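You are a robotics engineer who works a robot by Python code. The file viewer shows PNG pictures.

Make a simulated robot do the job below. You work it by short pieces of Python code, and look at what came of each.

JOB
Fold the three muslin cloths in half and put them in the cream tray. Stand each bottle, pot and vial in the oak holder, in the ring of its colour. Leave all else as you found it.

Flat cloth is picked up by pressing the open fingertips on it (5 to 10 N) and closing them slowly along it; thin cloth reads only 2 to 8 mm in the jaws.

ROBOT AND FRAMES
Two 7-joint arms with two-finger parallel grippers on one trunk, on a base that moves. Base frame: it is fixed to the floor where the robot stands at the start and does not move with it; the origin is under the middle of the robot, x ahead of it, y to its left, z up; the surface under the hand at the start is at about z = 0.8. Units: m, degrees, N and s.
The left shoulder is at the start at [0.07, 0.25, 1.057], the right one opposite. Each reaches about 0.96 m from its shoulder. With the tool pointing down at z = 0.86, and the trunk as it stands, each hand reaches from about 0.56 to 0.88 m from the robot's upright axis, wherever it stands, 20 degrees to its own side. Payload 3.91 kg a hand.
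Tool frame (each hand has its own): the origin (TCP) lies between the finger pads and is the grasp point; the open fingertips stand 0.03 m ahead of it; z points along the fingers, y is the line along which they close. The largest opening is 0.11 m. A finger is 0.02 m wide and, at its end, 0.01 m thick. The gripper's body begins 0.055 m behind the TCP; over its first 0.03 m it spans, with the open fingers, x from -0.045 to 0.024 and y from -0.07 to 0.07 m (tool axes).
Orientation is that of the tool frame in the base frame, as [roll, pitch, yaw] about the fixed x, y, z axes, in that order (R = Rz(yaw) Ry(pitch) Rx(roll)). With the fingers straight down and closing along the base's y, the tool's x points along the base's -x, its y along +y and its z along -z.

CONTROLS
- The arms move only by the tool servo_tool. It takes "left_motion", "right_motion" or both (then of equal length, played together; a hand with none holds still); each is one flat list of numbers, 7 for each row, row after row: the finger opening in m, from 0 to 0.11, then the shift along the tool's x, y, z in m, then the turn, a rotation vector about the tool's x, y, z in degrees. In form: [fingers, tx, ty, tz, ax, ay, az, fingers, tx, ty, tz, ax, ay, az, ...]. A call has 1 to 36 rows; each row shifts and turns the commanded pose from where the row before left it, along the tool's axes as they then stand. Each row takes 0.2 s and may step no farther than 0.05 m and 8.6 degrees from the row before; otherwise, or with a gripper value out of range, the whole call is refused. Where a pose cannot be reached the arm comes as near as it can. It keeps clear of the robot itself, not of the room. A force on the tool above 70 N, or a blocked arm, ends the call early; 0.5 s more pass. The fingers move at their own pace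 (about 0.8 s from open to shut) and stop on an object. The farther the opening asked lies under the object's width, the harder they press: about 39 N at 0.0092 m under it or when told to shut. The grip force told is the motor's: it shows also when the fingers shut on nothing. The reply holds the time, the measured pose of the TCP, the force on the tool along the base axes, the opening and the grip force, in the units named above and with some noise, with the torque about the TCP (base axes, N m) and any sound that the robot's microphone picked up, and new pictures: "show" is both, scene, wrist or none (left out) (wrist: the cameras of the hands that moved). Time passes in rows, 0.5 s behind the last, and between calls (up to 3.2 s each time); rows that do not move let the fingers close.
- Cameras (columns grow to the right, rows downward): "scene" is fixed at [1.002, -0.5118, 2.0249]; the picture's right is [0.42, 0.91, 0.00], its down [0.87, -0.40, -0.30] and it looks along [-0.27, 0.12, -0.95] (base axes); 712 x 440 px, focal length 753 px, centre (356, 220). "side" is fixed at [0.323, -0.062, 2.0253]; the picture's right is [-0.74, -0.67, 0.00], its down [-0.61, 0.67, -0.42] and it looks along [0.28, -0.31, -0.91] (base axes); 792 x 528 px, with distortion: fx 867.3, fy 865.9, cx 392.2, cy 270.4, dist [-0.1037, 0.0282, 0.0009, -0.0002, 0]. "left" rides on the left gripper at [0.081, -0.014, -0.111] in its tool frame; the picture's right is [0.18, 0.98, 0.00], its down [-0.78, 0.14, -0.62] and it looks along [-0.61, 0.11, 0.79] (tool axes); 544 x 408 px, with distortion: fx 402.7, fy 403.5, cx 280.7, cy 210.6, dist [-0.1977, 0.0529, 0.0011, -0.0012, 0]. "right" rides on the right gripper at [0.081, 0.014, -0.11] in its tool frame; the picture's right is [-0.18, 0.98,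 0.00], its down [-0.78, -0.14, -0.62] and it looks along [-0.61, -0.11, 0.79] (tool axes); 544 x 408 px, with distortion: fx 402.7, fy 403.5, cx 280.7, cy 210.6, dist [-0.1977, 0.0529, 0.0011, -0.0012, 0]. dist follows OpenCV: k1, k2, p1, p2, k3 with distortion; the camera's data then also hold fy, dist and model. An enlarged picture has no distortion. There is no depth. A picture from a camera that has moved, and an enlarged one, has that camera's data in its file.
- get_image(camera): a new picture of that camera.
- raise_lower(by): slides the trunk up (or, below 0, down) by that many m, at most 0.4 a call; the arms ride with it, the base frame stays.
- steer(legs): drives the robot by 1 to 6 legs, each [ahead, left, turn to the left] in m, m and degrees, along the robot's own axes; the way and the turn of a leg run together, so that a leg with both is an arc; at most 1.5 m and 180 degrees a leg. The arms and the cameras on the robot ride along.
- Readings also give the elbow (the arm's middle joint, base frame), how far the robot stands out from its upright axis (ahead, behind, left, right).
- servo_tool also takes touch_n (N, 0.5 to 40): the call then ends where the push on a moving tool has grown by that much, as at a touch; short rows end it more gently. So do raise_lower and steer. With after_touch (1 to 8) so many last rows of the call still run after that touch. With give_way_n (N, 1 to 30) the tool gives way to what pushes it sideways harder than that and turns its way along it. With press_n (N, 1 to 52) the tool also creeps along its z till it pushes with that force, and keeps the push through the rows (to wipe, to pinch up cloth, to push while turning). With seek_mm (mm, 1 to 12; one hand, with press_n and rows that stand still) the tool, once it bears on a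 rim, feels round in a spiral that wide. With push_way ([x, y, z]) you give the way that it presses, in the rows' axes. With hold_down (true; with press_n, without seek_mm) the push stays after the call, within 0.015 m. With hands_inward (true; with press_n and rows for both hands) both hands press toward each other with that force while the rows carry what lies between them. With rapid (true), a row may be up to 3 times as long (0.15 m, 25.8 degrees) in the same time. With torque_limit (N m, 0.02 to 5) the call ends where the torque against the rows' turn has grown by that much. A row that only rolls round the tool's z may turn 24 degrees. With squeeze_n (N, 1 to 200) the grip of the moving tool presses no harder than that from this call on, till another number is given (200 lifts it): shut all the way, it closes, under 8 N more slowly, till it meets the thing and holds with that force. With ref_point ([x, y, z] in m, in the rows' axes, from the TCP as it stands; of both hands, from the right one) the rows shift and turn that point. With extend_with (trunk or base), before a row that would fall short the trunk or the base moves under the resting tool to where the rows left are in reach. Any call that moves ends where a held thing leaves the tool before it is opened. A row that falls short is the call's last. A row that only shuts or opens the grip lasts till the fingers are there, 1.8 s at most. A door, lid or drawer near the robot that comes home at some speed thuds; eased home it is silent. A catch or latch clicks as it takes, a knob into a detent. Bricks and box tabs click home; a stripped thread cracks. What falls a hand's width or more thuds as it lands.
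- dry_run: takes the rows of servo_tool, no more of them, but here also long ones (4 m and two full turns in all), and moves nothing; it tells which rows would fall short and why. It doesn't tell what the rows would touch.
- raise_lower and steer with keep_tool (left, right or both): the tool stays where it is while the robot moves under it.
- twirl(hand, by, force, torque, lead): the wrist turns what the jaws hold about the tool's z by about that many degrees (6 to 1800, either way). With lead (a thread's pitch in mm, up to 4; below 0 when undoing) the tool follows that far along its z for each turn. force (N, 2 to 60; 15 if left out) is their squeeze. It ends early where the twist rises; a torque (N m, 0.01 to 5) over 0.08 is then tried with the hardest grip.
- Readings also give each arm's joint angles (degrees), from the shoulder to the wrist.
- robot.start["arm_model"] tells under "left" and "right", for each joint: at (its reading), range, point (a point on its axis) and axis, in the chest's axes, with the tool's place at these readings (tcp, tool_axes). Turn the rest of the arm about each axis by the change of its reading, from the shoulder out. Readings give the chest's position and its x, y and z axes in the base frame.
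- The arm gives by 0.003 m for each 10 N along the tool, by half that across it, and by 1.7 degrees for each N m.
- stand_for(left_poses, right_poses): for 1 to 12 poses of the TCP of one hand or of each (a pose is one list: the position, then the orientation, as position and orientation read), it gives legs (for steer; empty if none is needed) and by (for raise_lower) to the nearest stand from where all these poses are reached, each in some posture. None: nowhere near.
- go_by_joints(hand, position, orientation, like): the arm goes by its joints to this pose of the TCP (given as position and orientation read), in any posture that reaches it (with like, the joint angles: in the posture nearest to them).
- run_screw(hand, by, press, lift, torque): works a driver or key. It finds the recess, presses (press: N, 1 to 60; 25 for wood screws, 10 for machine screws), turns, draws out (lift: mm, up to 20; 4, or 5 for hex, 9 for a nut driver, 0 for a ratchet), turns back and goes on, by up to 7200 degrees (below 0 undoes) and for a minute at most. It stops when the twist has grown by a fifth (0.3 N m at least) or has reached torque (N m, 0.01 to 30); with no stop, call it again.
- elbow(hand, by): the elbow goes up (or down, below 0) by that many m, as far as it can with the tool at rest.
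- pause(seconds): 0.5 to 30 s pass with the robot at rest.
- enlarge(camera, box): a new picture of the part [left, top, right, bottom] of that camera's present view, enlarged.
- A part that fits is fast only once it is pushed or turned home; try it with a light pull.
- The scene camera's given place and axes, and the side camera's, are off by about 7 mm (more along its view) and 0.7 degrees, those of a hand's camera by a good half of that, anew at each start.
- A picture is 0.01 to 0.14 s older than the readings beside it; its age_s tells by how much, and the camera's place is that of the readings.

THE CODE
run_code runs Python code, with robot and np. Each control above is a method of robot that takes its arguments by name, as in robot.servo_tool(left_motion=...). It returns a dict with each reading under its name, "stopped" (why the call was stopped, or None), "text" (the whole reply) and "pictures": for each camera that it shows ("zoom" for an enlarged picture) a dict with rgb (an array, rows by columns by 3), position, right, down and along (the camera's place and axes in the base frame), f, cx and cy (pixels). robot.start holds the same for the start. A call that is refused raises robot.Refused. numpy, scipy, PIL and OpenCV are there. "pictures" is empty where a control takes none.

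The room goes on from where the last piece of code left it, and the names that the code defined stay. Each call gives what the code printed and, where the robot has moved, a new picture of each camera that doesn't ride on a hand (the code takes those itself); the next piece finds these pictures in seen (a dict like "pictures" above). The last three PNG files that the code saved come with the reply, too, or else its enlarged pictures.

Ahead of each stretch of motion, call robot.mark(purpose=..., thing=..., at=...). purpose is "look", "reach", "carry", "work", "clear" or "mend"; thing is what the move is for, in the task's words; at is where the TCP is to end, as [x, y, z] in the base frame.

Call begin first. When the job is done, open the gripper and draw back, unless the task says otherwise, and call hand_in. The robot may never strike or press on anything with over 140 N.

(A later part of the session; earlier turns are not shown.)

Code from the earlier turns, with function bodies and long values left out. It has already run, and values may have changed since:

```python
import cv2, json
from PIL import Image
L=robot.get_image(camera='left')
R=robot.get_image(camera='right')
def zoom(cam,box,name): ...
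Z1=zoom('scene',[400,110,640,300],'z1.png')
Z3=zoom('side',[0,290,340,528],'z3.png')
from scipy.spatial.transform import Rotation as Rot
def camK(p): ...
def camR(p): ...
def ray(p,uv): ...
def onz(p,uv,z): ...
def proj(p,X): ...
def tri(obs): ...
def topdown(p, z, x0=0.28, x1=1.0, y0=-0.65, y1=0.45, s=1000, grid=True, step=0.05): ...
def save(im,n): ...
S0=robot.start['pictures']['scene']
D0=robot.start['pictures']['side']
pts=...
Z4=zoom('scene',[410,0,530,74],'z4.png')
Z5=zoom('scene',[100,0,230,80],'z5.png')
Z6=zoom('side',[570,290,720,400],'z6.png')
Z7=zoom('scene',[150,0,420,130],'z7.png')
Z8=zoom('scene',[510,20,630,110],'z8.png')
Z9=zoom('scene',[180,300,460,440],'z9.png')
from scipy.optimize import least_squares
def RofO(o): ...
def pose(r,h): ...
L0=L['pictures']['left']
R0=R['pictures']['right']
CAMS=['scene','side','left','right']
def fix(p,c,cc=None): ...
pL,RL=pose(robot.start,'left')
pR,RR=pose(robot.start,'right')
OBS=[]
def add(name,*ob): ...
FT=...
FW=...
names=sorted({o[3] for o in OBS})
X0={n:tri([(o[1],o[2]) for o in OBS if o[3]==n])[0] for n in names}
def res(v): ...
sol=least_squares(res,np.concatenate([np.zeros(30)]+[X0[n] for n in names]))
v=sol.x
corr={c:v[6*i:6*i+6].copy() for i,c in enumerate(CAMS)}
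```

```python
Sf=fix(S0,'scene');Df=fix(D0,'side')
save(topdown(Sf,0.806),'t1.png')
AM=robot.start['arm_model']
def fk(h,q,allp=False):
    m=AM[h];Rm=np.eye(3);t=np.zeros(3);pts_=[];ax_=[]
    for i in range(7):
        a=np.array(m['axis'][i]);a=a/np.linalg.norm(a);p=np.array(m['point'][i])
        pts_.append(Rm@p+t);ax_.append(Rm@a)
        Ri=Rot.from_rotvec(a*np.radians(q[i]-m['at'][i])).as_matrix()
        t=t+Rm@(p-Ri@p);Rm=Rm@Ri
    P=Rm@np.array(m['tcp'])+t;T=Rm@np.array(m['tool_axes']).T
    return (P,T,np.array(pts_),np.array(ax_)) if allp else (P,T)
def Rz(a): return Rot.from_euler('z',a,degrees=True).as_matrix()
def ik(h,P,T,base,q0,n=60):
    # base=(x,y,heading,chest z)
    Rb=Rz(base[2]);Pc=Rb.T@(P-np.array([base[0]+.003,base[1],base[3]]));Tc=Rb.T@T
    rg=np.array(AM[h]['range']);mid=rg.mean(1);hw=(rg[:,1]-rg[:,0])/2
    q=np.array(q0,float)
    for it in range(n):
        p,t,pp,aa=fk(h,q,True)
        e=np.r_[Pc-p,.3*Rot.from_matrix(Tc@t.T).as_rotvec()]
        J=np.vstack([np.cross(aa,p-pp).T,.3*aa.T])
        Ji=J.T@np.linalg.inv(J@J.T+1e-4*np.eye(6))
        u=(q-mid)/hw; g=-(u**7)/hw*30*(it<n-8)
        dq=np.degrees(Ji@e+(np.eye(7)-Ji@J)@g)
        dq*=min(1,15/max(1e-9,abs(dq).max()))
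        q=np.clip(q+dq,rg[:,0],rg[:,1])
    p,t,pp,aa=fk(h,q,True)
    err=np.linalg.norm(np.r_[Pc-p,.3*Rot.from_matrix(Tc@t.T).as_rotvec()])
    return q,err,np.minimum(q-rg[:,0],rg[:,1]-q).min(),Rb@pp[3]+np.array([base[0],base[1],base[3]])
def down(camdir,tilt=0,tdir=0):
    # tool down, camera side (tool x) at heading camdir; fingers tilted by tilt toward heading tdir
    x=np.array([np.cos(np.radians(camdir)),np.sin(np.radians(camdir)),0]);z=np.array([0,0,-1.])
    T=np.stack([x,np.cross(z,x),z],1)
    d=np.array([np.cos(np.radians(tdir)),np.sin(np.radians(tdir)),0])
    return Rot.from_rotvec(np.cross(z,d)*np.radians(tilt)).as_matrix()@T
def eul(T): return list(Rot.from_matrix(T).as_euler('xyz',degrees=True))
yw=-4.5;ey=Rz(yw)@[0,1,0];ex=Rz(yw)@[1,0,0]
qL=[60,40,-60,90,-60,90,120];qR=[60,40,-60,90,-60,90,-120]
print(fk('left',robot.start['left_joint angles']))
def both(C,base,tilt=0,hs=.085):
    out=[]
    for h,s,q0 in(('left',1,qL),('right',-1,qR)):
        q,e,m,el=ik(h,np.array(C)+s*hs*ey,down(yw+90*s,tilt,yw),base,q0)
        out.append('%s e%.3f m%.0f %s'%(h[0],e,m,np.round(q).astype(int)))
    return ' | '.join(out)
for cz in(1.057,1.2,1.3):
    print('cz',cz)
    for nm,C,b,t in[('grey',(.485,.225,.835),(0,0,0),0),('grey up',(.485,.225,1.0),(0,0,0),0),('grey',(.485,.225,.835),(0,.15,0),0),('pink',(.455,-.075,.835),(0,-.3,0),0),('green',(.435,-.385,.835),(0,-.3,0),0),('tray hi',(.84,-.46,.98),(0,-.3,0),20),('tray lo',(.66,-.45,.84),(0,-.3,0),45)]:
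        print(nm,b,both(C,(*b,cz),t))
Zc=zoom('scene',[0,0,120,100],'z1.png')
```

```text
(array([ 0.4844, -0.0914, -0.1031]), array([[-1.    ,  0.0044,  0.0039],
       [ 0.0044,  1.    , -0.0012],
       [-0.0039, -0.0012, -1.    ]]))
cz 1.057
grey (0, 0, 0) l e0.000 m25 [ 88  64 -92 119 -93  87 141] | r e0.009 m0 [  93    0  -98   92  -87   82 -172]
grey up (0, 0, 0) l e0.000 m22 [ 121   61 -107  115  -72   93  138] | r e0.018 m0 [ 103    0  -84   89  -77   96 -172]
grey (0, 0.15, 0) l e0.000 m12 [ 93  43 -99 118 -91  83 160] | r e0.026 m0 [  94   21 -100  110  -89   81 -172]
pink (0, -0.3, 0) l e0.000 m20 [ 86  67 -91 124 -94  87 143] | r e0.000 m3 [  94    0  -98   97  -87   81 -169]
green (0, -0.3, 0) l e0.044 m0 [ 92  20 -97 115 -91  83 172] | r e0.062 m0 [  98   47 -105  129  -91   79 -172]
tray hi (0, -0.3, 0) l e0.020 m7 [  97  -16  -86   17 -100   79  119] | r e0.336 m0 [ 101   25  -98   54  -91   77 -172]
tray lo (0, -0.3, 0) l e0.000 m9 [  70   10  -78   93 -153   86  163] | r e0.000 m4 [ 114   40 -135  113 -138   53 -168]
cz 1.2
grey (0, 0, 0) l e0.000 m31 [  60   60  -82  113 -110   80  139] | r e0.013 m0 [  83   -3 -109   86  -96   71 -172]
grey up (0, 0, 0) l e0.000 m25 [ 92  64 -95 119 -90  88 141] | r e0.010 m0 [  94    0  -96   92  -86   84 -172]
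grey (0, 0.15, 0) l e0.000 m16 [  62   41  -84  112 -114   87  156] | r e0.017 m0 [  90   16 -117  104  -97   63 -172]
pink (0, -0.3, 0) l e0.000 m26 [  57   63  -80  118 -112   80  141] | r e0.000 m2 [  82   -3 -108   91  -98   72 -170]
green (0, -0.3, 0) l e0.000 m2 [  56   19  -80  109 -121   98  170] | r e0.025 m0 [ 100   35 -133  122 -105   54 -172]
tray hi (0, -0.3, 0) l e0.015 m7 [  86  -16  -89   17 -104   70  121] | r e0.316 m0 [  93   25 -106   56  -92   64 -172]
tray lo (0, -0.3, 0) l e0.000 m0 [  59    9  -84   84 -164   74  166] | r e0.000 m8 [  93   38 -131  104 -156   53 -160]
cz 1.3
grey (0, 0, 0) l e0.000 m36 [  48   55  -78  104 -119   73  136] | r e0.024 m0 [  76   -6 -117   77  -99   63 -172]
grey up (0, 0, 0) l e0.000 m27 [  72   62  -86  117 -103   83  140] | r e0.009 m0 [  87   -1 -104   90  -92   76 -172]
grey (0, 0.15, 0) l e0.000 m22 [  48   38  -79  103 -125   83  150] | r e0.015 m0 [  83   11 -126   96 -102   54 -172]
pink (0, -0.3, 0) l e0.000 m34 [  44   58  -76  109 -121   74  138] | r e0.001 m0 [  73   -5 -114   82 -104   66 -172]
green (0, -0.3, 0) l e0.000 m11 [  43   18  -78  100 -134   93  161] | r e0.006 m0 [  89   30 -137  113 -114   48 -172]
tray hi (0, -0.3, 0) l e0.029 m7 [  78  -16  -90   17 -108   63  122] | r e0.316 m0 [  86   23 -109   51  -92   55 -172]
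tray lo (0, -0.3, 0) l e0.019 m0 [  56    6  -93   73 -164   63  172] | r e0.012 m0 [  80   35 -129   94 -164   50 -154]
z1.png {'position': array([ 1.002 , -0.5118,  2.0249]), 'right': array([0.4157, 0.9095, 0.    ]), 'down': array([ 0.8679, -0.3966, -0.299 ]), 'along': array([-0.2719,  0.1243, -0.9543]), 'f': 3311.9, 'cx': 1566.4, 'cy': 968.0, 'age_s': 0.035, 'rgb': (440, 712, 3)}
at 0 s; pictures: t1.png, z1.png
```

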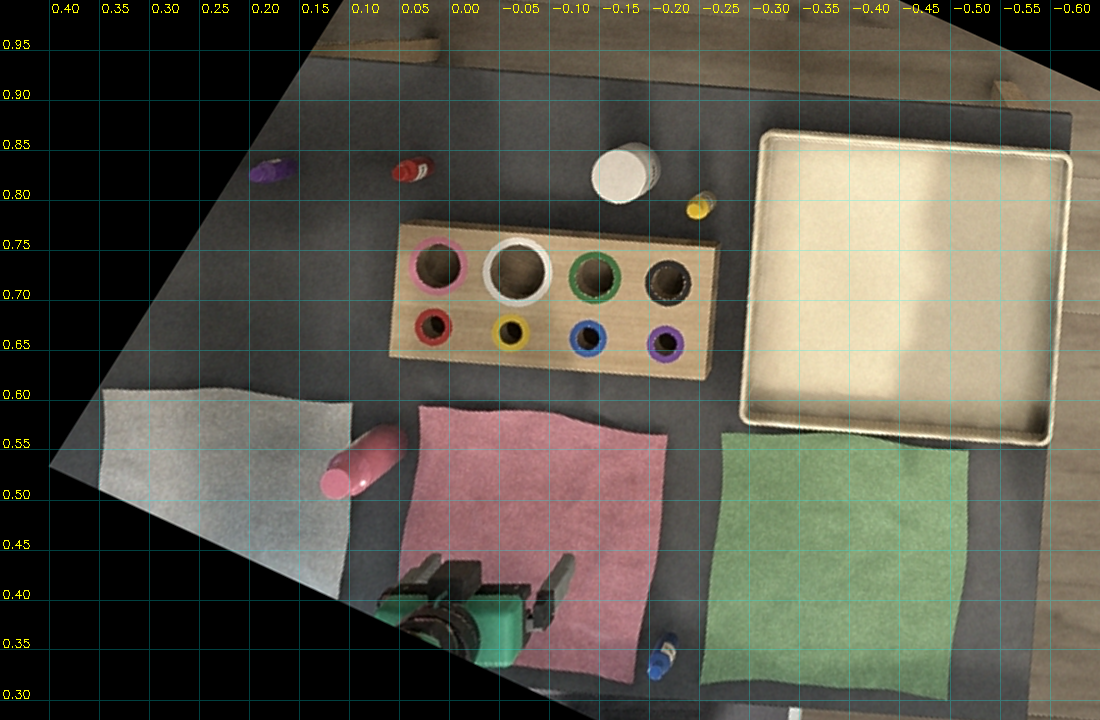

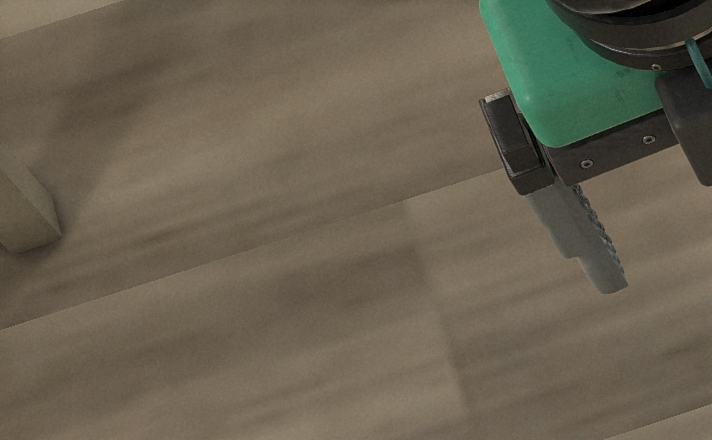

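```python
print('thing on floor',onz(fix(Zc,'scene'),(60,237),0),onz(fix(Zc,'scene'),(12,252),0))
print('far leg',onz(fix(Z9,'scene'),(368,380),0),onz(fix(Z9,'scene'),(340,392),0))
def rodr(a,th):
    K=np.array([[0,-a[2],a[1]],[a[2],0,-a[0]],[-a[1],a[0],0]]);return np.eye(3)+np.sin(th)*K+(1-np.cos(th))*K@K
AMn={h:(np.array([np.array(a)/np.linalg.norm(a) for a in AM[h]['axis']]),np.array(AM[h]['point']),np.array(AM[h]['at']),np.array(AM[h]['tcp']),np.array(AM[h]['tool_axes']).T) for h in AM}
def fk(h,q,allp=False):
    A,Pt,at,tcp,ta=AMn[h];Rm=np.eye(3);t=np.zeros(3);pp=np.zeros((7,3));aa=np.zeros((7,3))
    th=np.radians(np.array(q)-at)
    for i in range(7):
        pp[i]=Rm@Pt[i]+t;aa[i]=Rm@A[i]
        Ri=rodr(A[i],th[i]);t=t+Rm@(Pt[i]-Ri@Pt[i]);Rm=Rm@Ri
    return (Rm@tcp+t,Rm@ta,pp,aa) if allp else (Rm@tcp+t,Rm@ta)
RG=np.array(AM['left']['range'])
def ik(h,P,T,base,q0):
    Rb=Rz(base[2]);Pc=Rb.T@(P-np.array([base[0]+.003,base[1],base[3]]));Tc=Rb.T@T
    def f(q):
        p,t=fk(h,q)
        m=np.minimum(q-RG[:,0],RG[:,1]-q)
        return np.r_[1000*(Pc-p),300*cv2.Rodrigues(Tc@t.T)[0].ravel(),np.exp(-m/25)*1.0]
    s=least_squares(f,np.clip(q0,RG[:,0]+1,RG[:,1]-1),bounds=(RG[:,0],RG[:,1]),max_nfev=150)
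    q=s.x;p,t,pp,aa=fk(h,q,True)
    return q,np.linalg.norm(s.fun[:6])/1000,np.minimum(q-RG[:,0],RG[:,1]-q).min(),Rb@pp[3]+np.array([base[0],base[1],base[3]])
qL=[30,20,-40,90,-100,90,120];qR=[30,20,-40,90,-100,90,-120]
for cz in(1.057,1.25,1.35):
    print('cz',cz)
    for nm,C,b,t in[('grey',(.485,.225,.835),(0,0,0),0),('grey up',(.485,.225,1.0),(0,0,0),0),('grey',(.485,.225,.835),(-.1,.2,0),0),('pink',(.455,-.075,.835),(0,-.35,0),0),('green',(.435,-.385,.835),(0,-.35,0),0),('tray hi',(.82,-.46,.96),(0,-.35,0),20),('tray lo',(.66,-.45,.84),(0,-.35,0),45)]:
        print(nm,b,both(C,(*b,cz),t))
```

```text
thing on floor [-0.4965 -0.9992  0.    ] [-0.4992 -1.0328  0.    ]
far leg [ 0.8676 -0.5673  0.    ] [ 0.8667 -0.598   0.    ]
cz 1.057
grey (0, 0, 0) l e0.000 m25 [ 91  64 -97 119 -92  85 141] | r e0.006 m0 [  91    0  -96   93  -90   84 -172]
grey up (0, 0, 0) l e0.000 m23 [ 124   60 -111  115  -71   92  138] | r e0.007 m0 [  90   -3  -71   90  -90  109 -172]
grey (-0.1, 0.2, 0) l e0.000 m21 [  96   30 -103   97  -86   80  151] | r e0.078 m0 [ 106   21 -117  107  -90   66 -172]
pink (0, -0.35, 0) l e0.000 m22 [ 72  72 -75 122 -96  91 135] | r e0.000 m2 [  92   -7  -97   89  -88   83 -170]
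green (0, -0.35, 0) l e0.000 m0 [  60   22  -64  119 -109  114  172] | r e0.019 m0 [ 107   35 -115  129  -90   71 -172]
tray hi (0, -0.35, 0) l e0.000 m18 [ 97  -5 -93  34 -94  78 125] | r e0.144 m0 [ 126   17 -147   91 -103   35 -172]
tray lo (0, -0.35, 0) l e0.000 m11 [  68   16  -75   98 -153   85  160] | r e0.000 m9 [ 114   32 -135  112 -136   55 -163]
cz 1.25
grey (0, 0, 0) l e0.000 m28 [  37   54  -57  109 -121   87  132] | r e0.008 m0 [  87   -8 -123   84  -90   58 -172]
grey up (0, 0, 0) l e0.000 m26 [ 82  63 -90 118 -97  85 141] | r e0.006 m0 [  91    0 -100   92  -90   80 -172]
grey (-0.1, 0.2, 0) l e0.000 m26 [  54   26  -72   87 -122   89  142] | r e0.052 m0 [ 103    3 -147   96  -91   33 -172]
pink (0, -0.35, 0) l e0.000 m30 [  26   60  -48  112 -121   85  127] | r e0.000 m0 [  78  -11 -112   79  -98   68 -172]
green (0, -0.35, 0) l e0.000 m12 [  43   25  -72  109 -131   98  160] | r e0.000 m2 [  93   25 -133  116 -108   51 -170]
tray hi (0, -0.35, 0) l e0.000 m17 [  81   -6  -90   32 -107   66  127] | r e0.101 m0 [ 107   16 -147   81 -111   31 -172]
tray lo (0, -0.35, 0) l e0.000 m0 [  60   15  -91   85 -164   67  172] | r e0.000 m5 [  87   30 -131   99 -159   55 -154]
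cz 1.35
grey (0, 0, 0) l e0.000 m38 [  35   51  -67   98 -126   74  131] | r e0.014 m0 [  81  -14 -134   74  -90   47 -172]
grey up (0, 0, 0) l e0.000 m28 [  51   59  -67  114 -112   87  137] | r e0.006 m0 [  90   -5 -114   88  -90   66 -172]
grey (-0.1, 0.2, 0) l e0.000 m33 [  50   23  -77   76 -125   78  139] | r e0.049 m0 [  90    3 -147   85  -97   32 -172]
pink (0, -0.35, 0) l e0.000 m39 [  28   57  -60  101 -125   72  127] | r e0.008 m0 [  77  -19 -131   69  -90   51 -172]
green (0, -0.35, 0) l e0.000 m18 [  36   23  -74   98 -139   88  154] | r e0.000 m4 [  82   21 -136  105 -116   46 -168]
tray hi (0, -0.35, 0) l e0.002 m4 [  73  -18  -91    6 -105   56  114] | r e0.089 m0 [  96   14 -147   72 -115   27 -172]
tray lo (0, -0.35, 0) l e0.022 m0 [  55   10  -95   70 -164   56  172] | r e0.002 m0 [  84   17 -147   86 -164   48 -133]
at 0 s; pictures: none, as the robot has not moved
```

```python
qR=qL=[50,20,-60,90,-100,90,120]
for z in (0.15,0.2,0.25,0.3):
    print(z,[onz(fix(Z7,'scene'),uv,z)[:2] for uv in((339,5),(336,50),(348,120))])
for cz in(1.057,1.15,1.25):
    print('cz',cz)
    for nm,C,b,t in[('grey',(.485,.225,.835),(0,0,0),0),('grey up',(.485,.225,1.0),(0,0,0),0),('grey',(.485,.225,.835),(0,.12,0),0),('pink',(.455,-.075,.835),(0,-.28,-10),0),('pink',(.455,-.075,.835),(0,-.28,0),0),('green',(.435,-.385,.835),(0,-.28,-10),0),('green',(.435,-.385,.835),(0,-.28,0),0),('tray hi',(.82,-.46,.96),(0,-.28,-10),20),('tray hi',(.82,-.46,.96),(0,-.28,0),20),('tray lo',(.66,-.45,.84),(0,-.28,-10),45),('tray lo',(.66,-.45,.84),(0,-.28,0),45)]:
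        print(nm,b,both(C,(*b,cz),t))
```

```text
0.15 [array([-0.2272, -0.223 ]), array([-0.1771, -0.2473]), array([-0.0934, -0.2684])]
0.2 [array([-0.1944, -0.2306]), array([-0.1457, -0.2543]), array([-0.0641, -0.2748])]
0.25 [array([-0.1615, -0.2382]), array([-0.1142, -0.2613]), array([-0.0349, -0.2812])]
0.3 [array([-0.1287, -0.2459]), array([-0.0827, -0.2682]), array([-0.0057, -0.2876])]
cz 1.057
grey (0, 0, 0) l e0.000 m13 [  58   60  -56  119 -101  102  139] | r e0.021 m0 [  59   -6  -62   90 -124  115  172]
grey up (0, 0, 0) l e0.000 m23 [ 124   60 -111  115  -71   92  138] | r e0.053 m0 [ 85  -6 -64  82 -99 115 172]
grey (0, 0.12, 0) l e0.000 m15 [ 92  47 -98 119 -92  84 157] | r e0.020 m0 [  59   12  -61  106 -116  115  172]
pink (0, -0.28, -10) l e0.000 m13 [ 69  79 -73 131 -95  90 147] | r e0.014 m0 [  59  -13  -67   90 -123  115  172]
pink (0, -0.28, 0) l e0.000 m13 [  58   60  -58  125 -101  102  144] | r e0.040 m0 [  57   -2  -62   97 -124  115  172]
green (0, -0.28, -10) l e0.033 m0 [  55   24  -58  119 -113  115  172] | r e0.000 m3 [ 103   35 -111  122  -87   73  169]
green (0, -0.28, 0) l e0.011 m0 [  60   12  -65  112 -113  115  172] | r e0.000 m0 [ 74  51 -78 130 -98  96 172]
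tray hi (0, -0.28, -10) l e0.000 m26 [  92    3  -76   43 -113   86  134] | r e0.000 m31 [  90   11  -73   45 -111   84  117]
tray hi (0, -0.28, 0) l e0.004 m0 [ 97 -23 -91   7 -94  77 116] | r e0.000 m28 [  89   29  -74   61 -110   87  124]
tray lo (0, -0.28, -10) l e0.000 m8 [  65   19  -72   99 -156   92  164] | r e0.000 m17 [  64   36  -69  105 -147   75  150]
tray lo (0, -0.28, 0) l e0.000 m9 [  70    7  -78   90 -154   86  163] | r e0.000 m15 [  54   48  -58  113 -149   79  150]
cz 1.15
grey (0, 0, 0) l e0.000 m28 [  60   61  -74  116 -107   87  139] | r e0.000 m0 [  51   -4  -66   89 -132  110  172]
grey up (0, 0, 0) l e0.000 m25 [ 109   63 -107  119  -82   86  140] | r e0.041 m0 [  69   -6  -62   88 -114  115  172]
grey (0, 0.12, 0) l e0.000 m18 [  65   46  -80  116 -109   90  154] | r e0.000 m0 [  51   13  -66  104 -125  109  172]
pink (0, -0.28, -10) l e0.000 m16 [  20   69  -33  128 -113   93  142] | r e0.000 m1 [  53  -10  -73   89 -129  108  171]
pink (0, -0.28, 0) l e0.000 m18 [  42   57  -54  121 -114   97  140] | r e0.002 m0 [  46   -3  -64   96 -136  115  172]
green (0, -0.28, -10) l e0.000 m0 [  45   22  -61  117 -126  113  172] | r e0.000 m9 [  62   37  -79  119 -112   95  163]
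green (0, -0.28, 0) l e0.000 m1 [  55   15  -73  110 -121  107  171] | r e0.000 m6 [  50   48  -66  126 -115   99  166]
tray hi (0, -0.28, -10) l e0.000 m27 [  84    4  -78   45 -117   80  136] | r e0.000 m36 [  88   13  -89   47 -101   72  120]
tray hi (0, -0.28, 0) l e0.001 m0 [ 89 -23 -90   7 -99  71 117] | r e0.000 m33 [  78   29  -69   63 -118   82  125]
tray lo (0, -0.28, -10) l e0.000 m1 [  59   19  -77   95 -163   84  168] | r e0.000 m9 [  56   35  -72  100 -155   67  152]
tray lo (0, -0.28, 0) l e0.000 m4 [  64    7  -83   85 -160   78  166] | r e0.000 m6 [  45   47  -60  109 -158   71  153]
cz 1.25
grey (0, 0, 0) l e0.000 m34 [  45   57  -69  109 -118   81  135] | r e0.000 m6 [  43   -4  -68   82 -141  101  166]
grey up (0, 0, 0) l e0.000 m26 [ 87  63 -96 118 -95  83 141] | r e0.011 m0 [  56   -6  -63   91 -128  115  172]
grey (0, 0.12, 0) l e0.000 m25 [  45   42  -69  109 -124   90  146] | r e0.000 m8 [  41   12  -66   98 -137  102  164]
pink (0, -0.28, -10) l e0.000 m24 [  19   67  -46  120 -122   81  141] | r e0.000 m7 [  44   -9  -76   82 -139  100  165]
pink (0, -0.28, 0) l e0.000 m30 [  46   58  -72  114 -119   81  141] | r e0.000 m5 [  39   -1  -67   90 -144  105  167]
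green (0, -0.28, -10) l e0.000 m8 [  35   22  -62  110 -138  105  164] | r e0.000 m18 [  44   34  -71  112 -128   95  154]
green (0, -0.28, 0) l e0.000 m10 [  43   14  -73  103 -134  101  162] | r e0.000 m16 [  32   43  -59  119 -131   96  156]
tray hi (0, -0.28, -10) l e0.000 m26 [  78    3  -81   41 -119   72  136] | r e0.000 m33 [  76   10  -75   43 -117   70  117]
tray hi (0, -0.28, 0) l e0.008 m0 [  81  -23  -94    6 -100   63  118] | r e0.000 m40 [  69   28  -66   60 -123   75  124]
tray lo (0, -0.28, -10) l e0.013 m0 [  57   18  -85   85 -164   73  172] | r e0.000 m0 [  50   33  -75   92 -164   58  155]
tray lo (0, -0.28, 0) l e0.001 m0 [  59    5  -91   76 -164   68  172] | r e0.000 m0 [  56   47  -88  100 -164   57  172]
at 0 s; pictures: none, as the robot has not moved
```

```python
import time,itertools
def ik(h,P,T,base,q0,n=40):
    Rb=Rz(base[2]);Pc=Rb.T@(np.array(P)-np.array([base[0]+.003,base[1],base[3]]));Tc=Rb.T@T
    q=np.array(q0,float)
    for it in range(n):
        p,t,pp,aa=fk(h,q,True)
        e=np.r_[1000*(Pc-p),300*cv2.Rodrigues(Tc@t.T)[0].ravel()]
        J=np.vstack([1000*np.cross(aa,p-pp).T,300*aa.T])*np.pi/180
        lo=q-RG[:,0];hi=RG[:,1]-q
        a=np.exp(-lo/15);b=np.exp(-hi/15)
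        A=np.vstack([J,np.diag(-a/15),np.diag(b/15),.004*np.eye(7)]);r=np.r_[e,-a,-b,np.zeros(7)]
        dq=np.linalg.lstsq(A,r,rcond=None)[0]
        dq*=min(1,12/max(1e-9,abs(dq).max()))*(1 if it<n-10 else .5)
        q=q+dq
        if abs(dq).max()<.1:break
    p,t,pp,aa=fk(h,q,True)
    err=np.linalg.norm(np.r_[Pc-p,.3*cv2.Rodrigues(Tc@t.T)[0].ravel()])
    return q,err,np.minimum(q-RG[:,0],RG[:,1]-q).min(),Rb@pp[3]+np.array([base[0],base[1],base[3]])
def marg(C,base,tilt=0,hs=.09):
    ms=[]
    for h,s in(('left',1),('right',-1)):
        q,e,m,el=ik(h,np.array(C)+s*hs*ey,down(yw+90*s,tilt,yw),base,qL)
        ms.append(m if e<.003 else -50)
    return min(ms)
t0=time.time()
for cz in (1.15,1.25):
  for b in [(-.1,0,15),(-.15,0,20),(-.2,0,20),(-.1,.1,10),(-.15,.2,0),(-.2,0,10)]:
    print('grey',b,cz,[round(marg((.485,.225,z),(*b,cz))) for z in(.835,1.0)])
for cz in (1.15,1.25):
  for b in [(-.05,-.3,-10),(-.05,-.3,0),(-.1,-.35,-5),(-.1,-.4,-5),(-.1,-.35,5),(-.15,-.35,0),(-.1,-.25,-10)]:
    print(b,cz,'pink',[round(marg((.455,-.085,z),(*b,cz))) for z in(.835,.97)],'green',[round(marg((.435,-.39,z),(*b,cz))) for z in(.835,.97)],'tray',[round(marg(C,(*b,cz),t)) for C,t in(((.82,-.46,.96),30),((.72,-.45,.84),40),((.63,-.45,.84),30))])
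print(time.time()-t0)
```

```text
grey (-0.1, 0, 15) 1.15 [5, -6]
grey (-0.15, 0, 20) 1.15 [7, 8]
grey (-0.2, 0, 20) 1.15 [12, 12]
grey (-0.1, 0.1, 10) 1.15 [7, 10]
grey (-0.15, 0.2, 0) 1.15 [17, 19]
grey (-0.2, 0, 10) 1.15 [16, 17]
grey (-0.1, 0, 15) 1.25 [12, 0]
grey (-0.15, 0, 20) 1.25 [14, 3]
grey (-0.2, 0, 20) 1.25 [18, 8]
grey (-0.1, 0.1, 10) 1.25 [14, 2]
grey (-0.15, 0.2, 0) 1.25 [23, 16]
grey (-0.2, 0, 10) 1.25 [21, 15]
(-0.05, -0.3, -10) 1.15 pink [6, -2] green [4, -6] tray [29, 15, 16]
(-0.05, -0.3, 0) 1.15 pink [4, -6] green [8, 8] tray [-50, 18, 18]
(-0.1, -0.35, -5) 1.15 pink [8, 6] green [12, 13] tray [-50, 22, 22]
(-0.1, -0.4, -5) 1.15 pink [1, 1] green [10, 13] tray [-50, 23, 23]
(-0.1, -0.35, 5) 1.15 pink [7, -2] green [10, 8] tray [-50, 19, 24]
(-0.15, -0.35, 0) 1.15 pink [11, 11] green [15, 15] tray [-50, 19, 28]
(-0.1, -0.25, -10) 1.15 pink [11, 12] green [8, 11] tray [-50, 18, 18]
(-0.05, -0.3, -10) 1.25 pink [11, 4] green [13, 2] tray [27, 11, 13]
(-0.05, -0.3, 0) 1.25 pink [10, 1] green [15, 5] tray [-50, 15, 16]
(-0.1, -0.35, -5) 1.25 pink [7, 7] green [19, 10] tray [-50, 19, 20]
(-0.1, -0.4, -5) 1.25 pink [-50, 2] green [17, 8] tray [-50, 20, 21]
(-0.1, -0.35, 5) 1.25 pink [12, 4] green [17, 7] tray [-50, 13, 20]
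(-0.15, -0.35, 0) 1.25 pink [10, 10] green [21, 13] tray [-50, -50, 26]
(-0.1, -0.25, -10) 1.25 pink [16, 8] green [15, 5] tray [-50, 16, 16]
0.6652467250823975
at 0 s; pictures: none, as the robot has not moved
```

```python
from scipy.interpolate import CubicSpline, PchipInterpolator
from scipy.spatial.transform import Slerp
state=robot.start
def rows_from(P0,T0,poses,grips):
    out=[];P,T=P0,T0
    for (P1,T1),g in zip(poses,grips):
        out+= [float(g)]+[float(a) for a in T.T@(P1-P)]+[float(a) for a in Rot.from_matrix(T.T@T1).as_rotvec(degrees=True)]
        P,T=P1,T1
    return out
def dense(P0,T0,wps,m=60):
    # wps: list of (P,T); smooth curve through them
    Ps=np.array([P0]+[w[0] for w in wps],float);Ts=Rot.from_matrix([T0]+[w[1] for w in wps])
    d=[max(np.linalg.norm(Ps[i+1]-Ps[i])/.05,np.degrees((Ts[i].inv()*Ts[i+1]).magnitude())/8.6,1e-3) for i in range(len(wps))]
    s=np.r_[0,np.cumsum(d)]
    return PchipInterpolator(s,Ps),Slerp(s,Ts),s[-1]
def ease(n,k=2):
    w=np.ones(n)
    for i in range(min(k,n//2)): w[i]=w[-1-i]=(i+1)/(k+1)
    return np.cumsum(w)/w.sum()
def sample(P0,T0,wps,n,k=2):
    fp,ft,S=dense(P0,T0,wps);u=np.clip(ease(n,k)*S,0,S)
    return [(fp(a),ft(a).as_matrix()) for a in u]
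def okrows(r,vmax,wmax):
    a=np.array(r).reshape(-1,7)
    return np.linalg.norm(a[:,1:4],axis=1).max()<=vmax and np.linalg.norm(a[:,4:],axis=1).max()<=wmax
def plan(left=None,right=None,gl=None,gr=None,vmax=.045,wmax=8.4,n=None,k=2,st=None,nmax=36):
    st=st or state
    for nn in ([n] if n else range(1,200)):
        kw={}
        for h,w,g in(('left',left,gl),('right',right,gr)):
            if w is None: continue
            P0,T0=pose(st,h)
            g=GRIP[h] if g is None else g
            gs=[g(i/nn) if callable(g) else g for i in range(1,nn+1)]
            kw[h+'_motion']=rows_from(P0,T0,sample(P0,T0,[(np.array(p,float),t) for p,t in w],nn,k),gs)
        if n or all(okrows(r,vmax,wmax) for r in kw.values()): return kw
GRIP={'left':.11,'right':.11}
def brief(r):
    print('t',r['clock'],'stopped',r['stopped'],'base',r['robot x, y, heading'],'chest',r['chest position'][2])
    for h in('left','right'):
        print(' ',h,r[h+'_position'],r[h+'_orientation'],'F',r[h+'_contact_force'],'gap',r[h+'_finger_gap'],'gf',r[h+'_grip_force'],'q',r[h+'_joint angles'])
    known=('clock','left_','right_','trunk travel','robot x','stands out','chest ')
    for l in r['text'].split('\n'):
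        if not l.startswith(known): print('  >',l)
def do(kw,**extra):
    global state
    r=robot.servo_tool(**kw,**extra)
    for h in('left','right'):
        if h+'_motion' in kw: GRIP[h]=kw[h+'_motion'][-7]
    state=r;brief(r);return r
def drive(legs,**kw):
    global state
    state=robot.steer(legs=legs,**kw);brief(state);return state
def trunk(by,**kw):
    global state
    state=robot.raise_lower(by=by,**kw);brief(state);return state
for cz in (1.2,1.25):
  for b in [(0,0,0),(-.05,0,0),(-.1,0,0),(-.1,0,5),(-.1,.1,0),(-.12,.12,0),(-.1,.2,0)]:
    print('grey',b,cz,[round(marg((.485,.225,z),(*b,cz))) for z in(.835,.9,.97)])
dz=-.17
def coarse(P0,T0,wps): return rows_from(P0,T0,[(np.array(p,float),t) for p,t in wps],[.05]*len(wps))
for off in ((0,0),(.12,-.12)):
    C=np.array([.485+off[0],.225+off[1],.835+dz]);
    wl=[((.58,.03,.96),down(270)),((.6,.14,.92),down(0)),(C+.09*ey+[0,0,.17],down(88)),(C+.09*ey,down(88))]
    wr=[((.48,-.42,1.0),down(90)),((.58,-.25,.95),down(0)),(C-.09*ey+[0,0,.17],down(-92)),(C-.09*ey,down(-92))]
    print(robot.dry_run(left_motion=coarse(pL,RL,wl),right_motion=coarse(pR,RR,wr))['text'])
```

```text
grey (0, 0, 0) 1.2 [6, 1, -4]
grey (-0.05, 0, 0) 1.2 [9, 5, 0]
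grey (-0.1, 0, 0) 1.2 [13, 9, 5]
grey (-0.1, 0, 5) 1.2 [12, 7, 3]
grey (-0.1, 0.1, 0) 1.2 [13, 9, 5]
grey (-0.12, 0.12, 0) 1.2 [15, 11, 7]
grey (-0.1, 0.2, 0) 1.2 [15, 11, 7]
grey (0, 0, 0) 1.25 [9, 5, 0]
grey (-0.05, 0, 0) 1.25 [12, 8, 4]
grey (-0.1, 0, 0) 1.25 [15, 12, 8]
grey (-0.1, 0, 5) 1.25 [14, 11, 6]
grey (-0.1, 0.1, 0) 1.25 [16, 12, 8]
grey (-0.12, 0.12, 0) 1.25 [18, 14, 10]
grey (-0.1, 0.2, 0) 1.25 [19, 14, 10]
right hand would fall short: row 3, 4 (row 3: joint 1, 2 at its end (1 is at the shoulder); short by 0.284 m and 63.0 degrees; another posture of the arm reaches the last pose; with extend_with the robot looks for a place from which the rows are in reach)
right hand would fall short: row 3, 4 (row 3: joint 1, 2 at its end (1 is at the shoulder); short by 0.183 m and 58.0 degrees; another posture of the arm reaches the last pose; with extend_with the robot looks for a place from which the rows are in reach)
at 0 s; pictures: scene, side
```

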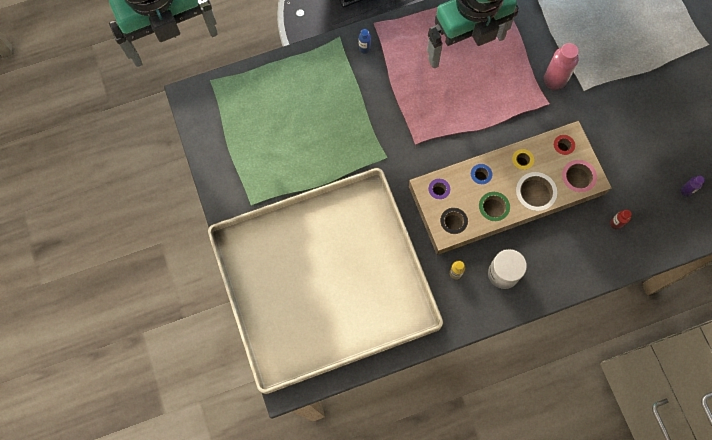

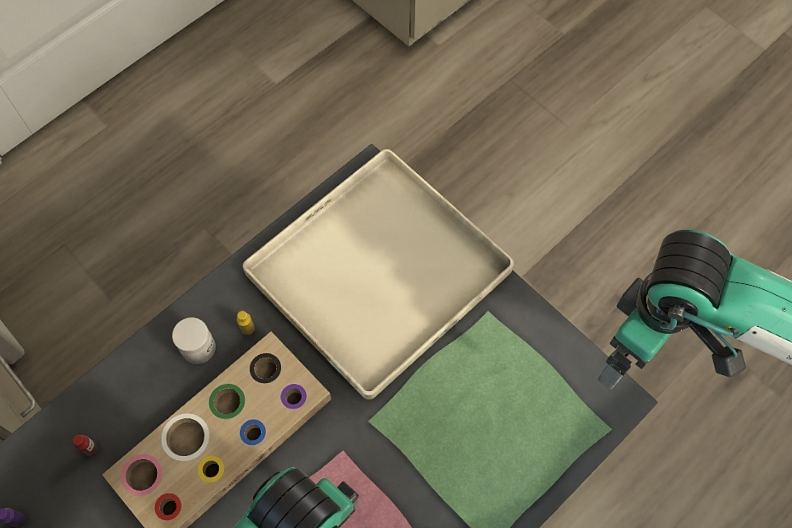

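```python
def dry(wl=None,wr=None,st=None):
    st=st or state;kw={}
    if wl: kw['left_motion']=coarse(*pose(st,'left'),wl)
    if wr: kw['right_motion']=coarse(*pose(st,'right'),wr)
    try: return robot.dry_run(**kw)['text']
    except robot.Refused as e: return 'REF '+str(e)
for C in ([.605,.105,.665],[.605,.025,.665],[.635,.025,.665],[.635,.025,.72]):
    C=np.array(C)
    for name,wr in {
      'a':[((.48,-.42,1.0),down(90)),((.58,-.25,.95),down(0)),(C-.09*ey+[0,0,.17],down(-92)),(C-.09*ey,down(-92))],
      'b':[((.5,-.45,.9),down(90)),((.58,-.35,.85),down(0)),((.6,-.25,.82),down(-92)),(C-.09*ey+[0,0,.15],down(-92)),(C-.09*ey,down(-92))],
      'c':[((.55,-.35,.88),down(100)),((.62,-.2,.82),down(20)),(C-.09*ey+[0,0,.15],down(-40)),(C-.09*ey+[0,0,.13],down(-92)),(C-.09*ey,down(-92))]}.items():
        print(C,name,dry(wr=wr))
print(robot.stand_for(left_poses=[[.492,.315,.835]+eul(down(88)),[.492,.315,.98]+eul(down(88))],right_poses=[[.478,.135,.835]+eul(down(-92)),[.478,.135,.98]+eul(down(-92))]))
```

```text
[0.605 0.105 0.665] a right hand would fall short: row 3, 4 (row 3: joint 1, 2 at its end (1 is at the shoulder); short by 0.183 m and 58.0 degrees; another posture of the arm reaches the last pose; with extend_with the robot looks for a place from which the rows are in reach)
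[0.605 0.105 0.665] b right hand would fall short: row 4, 5 (row 4: the arm would meet the other arm; short by 0.093 m and 0.0 degrees; another posture of the arm reaches the last pose; with extend_with the robot looks for a place from which the rows are in reach)
[0.605 0.105 0.665] c right hand would fall short: row 3, 4, 5 (row 3: the arm would meet the other arm; short by 0.076 m and 21.0 degrees; another posture of the arm reaches the last pose; with extend_with the robot looks for a place from which the rows are in reach)
[0.605 0.025 0.665] a right hand would fall short: row 3, 4 (row 3: joint 1, 2 at its end (1 is at the shoulder); short by 0.111 m and 47.0 degrees; another posture of the arm reaches the last pose; with extend_with the robot looks for a place from which the rows are in reach)
[0.605 0.025 0.665] b right hand would fall short: row 4 (row 4: the arm would meet the other arm; short by 0.013 m and 0.0 degrees; another posture of the arm reaches the last pose; with extend_with the robot looks for a place from which the rows are in reach)
[0.605 0.025 0.665] c right hand would fall short: row 3, 4 (row 3: the arm would meet the other arm; short by 0.01 m and 4.0 degrees; another posture of the arm reaches the last pose; with extend_with the robot looks for a place from which the rows are in reach)
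[0.635 0.025 0.665] a right hand would fall short: row 3, 4 (row 3: joint 1, 2 at its end (1 is at the shoulder); short by 0.122 m and 50.0 degrees; another posture of the arm reaches the last pose; with extend_with the robot looks for a place from which the rows are in reach)
[0.635 0.025 0.665] b every row is in reach
[0.635 0.025 0.665] c every row is in reach
[0.635 0.025 0.72 ] a right hand would fall short: row 3, 4 (row 3: joint 1, 2 at its end (1 is at the shoulder); short by 0.104 m and 47.0 degrees; another posture of the arm reaches the last pose; with extend_with the robot looks for a place from which the rows are in reach)
[0.635 0.025 0.72 ] b every row is in reach
[0.635 0.025 0.72 ] c every row is in reach
{'stopped': None, 'text': 'legs: [[0.075, 0.075, 0.0]]\nby: 0.1', 'legs': [[0.075, 0.075, 0.0]], 'by': 0.1, 'pictures': {}}
at 0 s; pictures: scene, side
```

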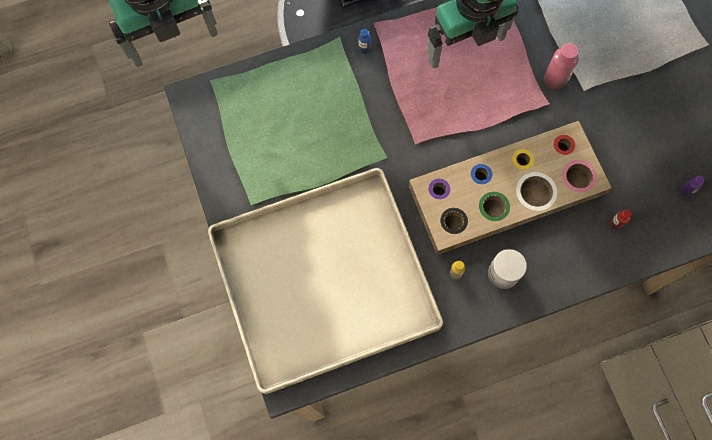

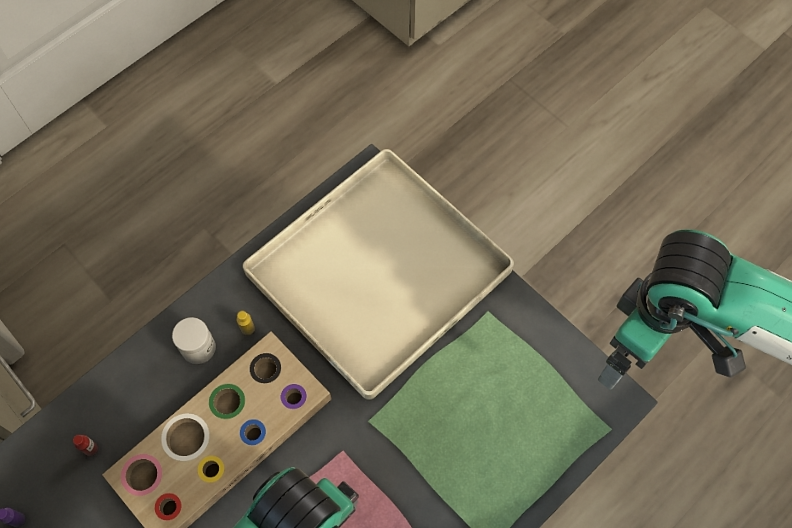

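```python
def cur_base(st=None):
    st=st or state;b=st['robot x, y, heading'];return (b[0],b[1],b[2],st['chest position'][2])
def rel(w,base,now=None):
    now=now or cur_base();Rr=Rz(now[2]-base[2])
    return [(Rr@(np.array(p)-[base[0],base[1],base[3]])+[now[0],now[1],now[3]],Rr@T) for p,T in w]
def pair(C,yaw=yw,tilt=0,hs=.09):
    e=Rz(yaw)@[0,1,0];C=np.array(C,float)
    return (C+hs*e,down(yaw+90,tilt,yaw)),(C-hs*e,down(yaw-90,tilt,yaw))
def pairs(lst,base=None):
    a=[pair(*x) for x in lst];l=[x[0] for x in a];r=[x[1] for x in a]
    return (rel(l,base),rel(r,base)) if base else (l,r)
for BG,BT in (((-.12,.12,0,1.227),(-.08,-.32,-10,1.227)),((-.1,.0,0,1.227),(-.06,-.32,-8,1.227))):
    l1,r1=pairs([((.485,.225,1.02),-2),((.485,.225,.835),-2),((.485,.225,.99),-2)],BG)
    l2,r2=pairs([((.84,-.468,.95),yw,10),((.73,-.46,.85),yw,35),((.63,-.455,.85),yw,35),((.58,-.45,.95),yw,20)],BT)
    l3,r3=pairs([((.455,-.085,.98),-5),((.455,-.085,.835),-5),((.455,-.085,.98),-5),((.435,-.39,.98),-4),((.435,-.39,.835),-4),((.435,-.39,.98),-4)],BT)
    wl=[((.6,.03,.95),down(270)),((.62,.18,.88),down(0))]+l1+l2+l3
    wr=[((.5,-.45,.92),down(90)),((.6,-.25,.85),down(-60))]+r1+r2+r3
    print(dry(wl,wr))
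```

```text
left hand would fall short: row 6, 7 (row 6: the arm is stretched; short by 0.073 m and 3.0 degrees; another posture of the arm reaches the last pose; with extend_with the robot looks for a place from which the rows are in reach)
right hand would fall short: row 3, 4, 5, 6, 7, 8, 9, 10, 11, 12, 13, 14, 15 (row 3: joint 1, 2 at its end (1 is at the shoulder); short by 0.199 m and 24.0 degrees; the last pose is in reach with the trunk moved by 0.1 m; with extend_with the robot looks for a place from which the rows are in reach)
left hand would fall short: row 6 (row 6: the arm is stretched; short by 0.068 m and 2.0 degrees; another posture of the arm reaches the last pose; with extend_with the robot looks for a place from which the rows are in reach)
right hand would fall short: row 3, 4, 5, 6, 7, 8, 9, 10, 11, 12, 13, 14, 15 (row 3: joint 1, 2 at its end (1 is at the shoulder); short by 0.316 m and 26.0 degrees; the last pose is in reach with the trunk moved by 0.15 m; with extend_with the robot looks for a place from which the rows are in reach)
at 0 s; pictures: scene, side
```

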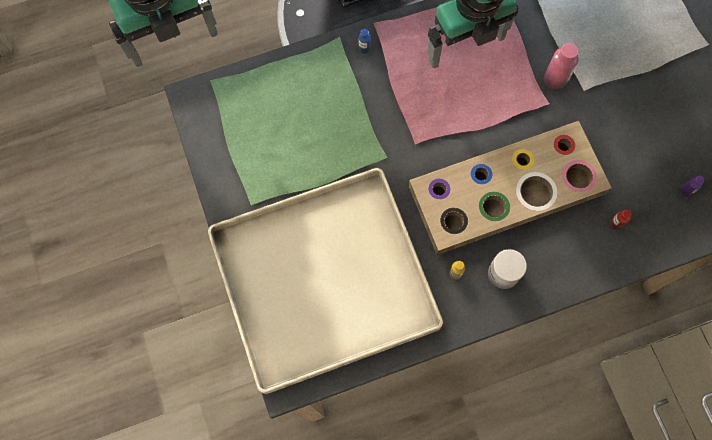

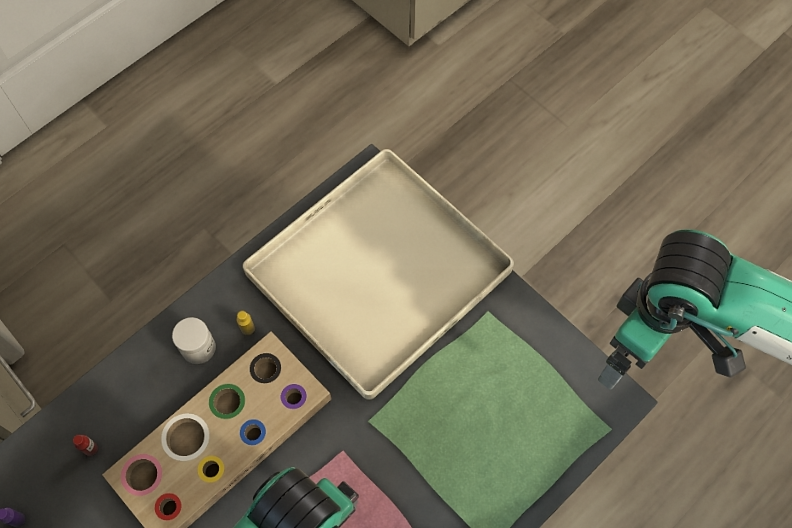

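```python
for BG,BT in (((-.12,.12,0,1.227),(-.04,-.32,-10,1.227)),((-.1,.0,0,1.227),(-.03,-.31,-8,1.227))):
  for pre in ([((.5,-.45,.9),down(90)),((.58,-.35,.85),down(0)),((.6,-.25,.82),down(-92))],[((.5,-.42,.87),down(90)),((.6,-.25,.84),down(-30))]):
    l1,r1=pairs([((.485,.225,1.0),-2),((.485,.225,.835),-2),((.485,.225,.99),-2)],BG)
    l2,r2=pairs([((.83,-.468,.95),yw,15),((.73,-.46,.85),yw,35),((.63,-.455,.85),yw,35),((.58,-.45,.95),yw,20)],BT)
    l3,r3=pairs([((.455,-.085,.98),-5),((.455,-.085,.835),-5),((.455,-.085,.98),-5),((.435,-.39,.98),-4),((.435,-.39,.835),-4),((.435,-.39,.98),-4)],BT)
    wl=[((.6,.03,.95),down(270)),((.62,.18,.88),down(0))]
    if len(pre)==3: wl=wl+[((.62,.22,.86),down(50))]
    print(BG,len(pre),dry(wl+l1+l2+l3,pre+r1+r2+r3))
```

```text
(-0.12, 0.12, 0, 1.227) 3 left hand would fall short: row 7 (row 7: the arm is stretched; short by 0.006 m and 0.0 degrees; another posture of the arm reaches the last pose; with extend_with the robot looks for a place from which the rows are in reach)
right hand would fall short: row 7 (row 7: the arm is stretched; short by 0.031 m and 2.0 degrees; the last pose is in reach with the trunk moved by 0.15 m; with extend_with the robot looks for a place from which the rows are in reach)
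(-0.12, 0.12, 0, 1.227) 2 left hand would fall short: row 6 (row 6: the arm is stretched; short by 0.006 m and 0.0 degrees; another posture of the arm reaches the last pose; with extend_with the robot looks for a place from which the rows are in reach)
right hand would fall short: row 6 (row 6: the arm is stretched; short by 0.031 m and 2.0 degrees; the last pose is in reach with the trunk moved by 0.15 m; with extend_with the robot looks for a place from which the rows are in reach)
(-0.1, 0.0, 0, 1.227) 3 left hand would fall short: row 7 (row 7: the arm is stretched; short by 0.011 m and 0.0 degrees; another posture of the arm reaches the last pose; with extend_with the robot looks for a place from which the rows are in reach)
right hand would fall short: row 7 (row 7: the arm is stretched; short by 0.005 m and 0.0 degrees; the last pose is in reach with the trunk moved by 0.15 m; with extend_with the robot looks for a place from which the rows are in reach)
(-0.1, 0.0, 0, 1.227) 2 left hand would fall short: row 6 (row 6: the arm is stretched; short by 0.011 m and 0.0 degrees; another posture of the arm reaches the last pose; with extend_with the robot looks for a place from which the rows are in reach)
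right hand would fall short: row 6 (row 6: the arm is stretched; short by 0.004 m and 0.0 degrees; the last pose is in reach with the trunk moved by 0.15 m; with extend_with the robot looks for a place from which the rows are in reach)
at 0 s; pictures: scene, side
```

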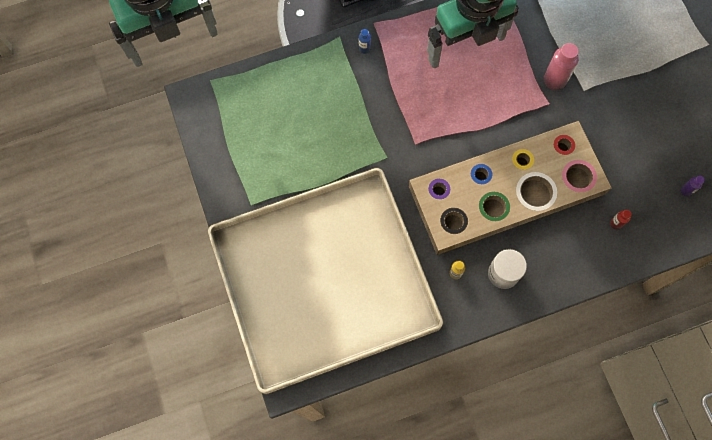

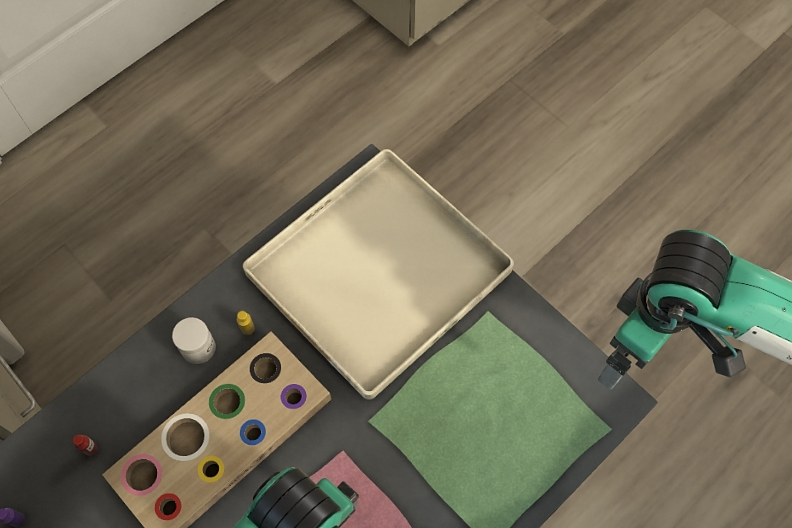

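```python
robot.mark(purpose='reach',thing='grey muslin cloth',at=[.49,.315,.835])
trunk(.17)
kw=plan(left=[((.61,.04,1.12),down(272))],right=[((.5,-.42,1.04),down(90))],gl=lambda u:.11-.03*u,gr=lambda u:.11-.03*u)
print(len(kw['left_motion'])//7)
r=do(kw,show='wrist')
def big(p,n,s=2): Image.fromarray(p['rgb']).resize((p['rgb'].shape[1]*s,p['rgb'].shape[0]*s),Image.LANCZOS).save(n)
L1=r['pictures']['left'];R1=r['pictures']['right']
big(L1,'left.png');big(R1,'right.png')
```

```text
t 2.6 stopped None base [-0.0003, -0.0029, 0.2] chest 1.2257
  left [0.4902, -0.0956, 1.1196] [179.8, -0.2, 179.8] F [-0.2, -0.1, 0.3] gap 0.11 gf 0.0 q [93.0, 5.9, -80.7, 95.7, -86.0, 99.3, -89.9]
  right [0.3455, -0.5252, 1.211] [179.9, -0.5, 179.9] F [0.1, 0.1, -0.2] gap 0.11 gf 0.1 q [39.8, 112.6, -23.5, 119.2, -65.7, 97.4, -161.3]
13
t 6.7 stopped None base [-0.0003, -0.0029, 0.2] chest 1.2263
  left [0.6084, 0.041, 1.1207] [-179.9, 0.0, -88.2] F [-0.2, -0.2, 0.1] gap 0.0796 gf 0.0 q [93.6, 20.9, -82.2, 88.7, -87.0, 99.0, -19.9]
  right [0.4982, -0.419, 1.0429] [-180.0, 0.1, 90.0] F [0.0, 0.3, 0.3] gap 0.0792 gf 0.1 q [-32.8, 123.4, 16.7, 113.7, -70.6, 61.4, -56.8]
  > left joints allow a turn about the tool's z of: [150.0, -190.0]
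  > right joints allow a turn about the tool's z of: [240.0, -120.0]
at 7 s; pictures: scene, side, left.png, right.png
```

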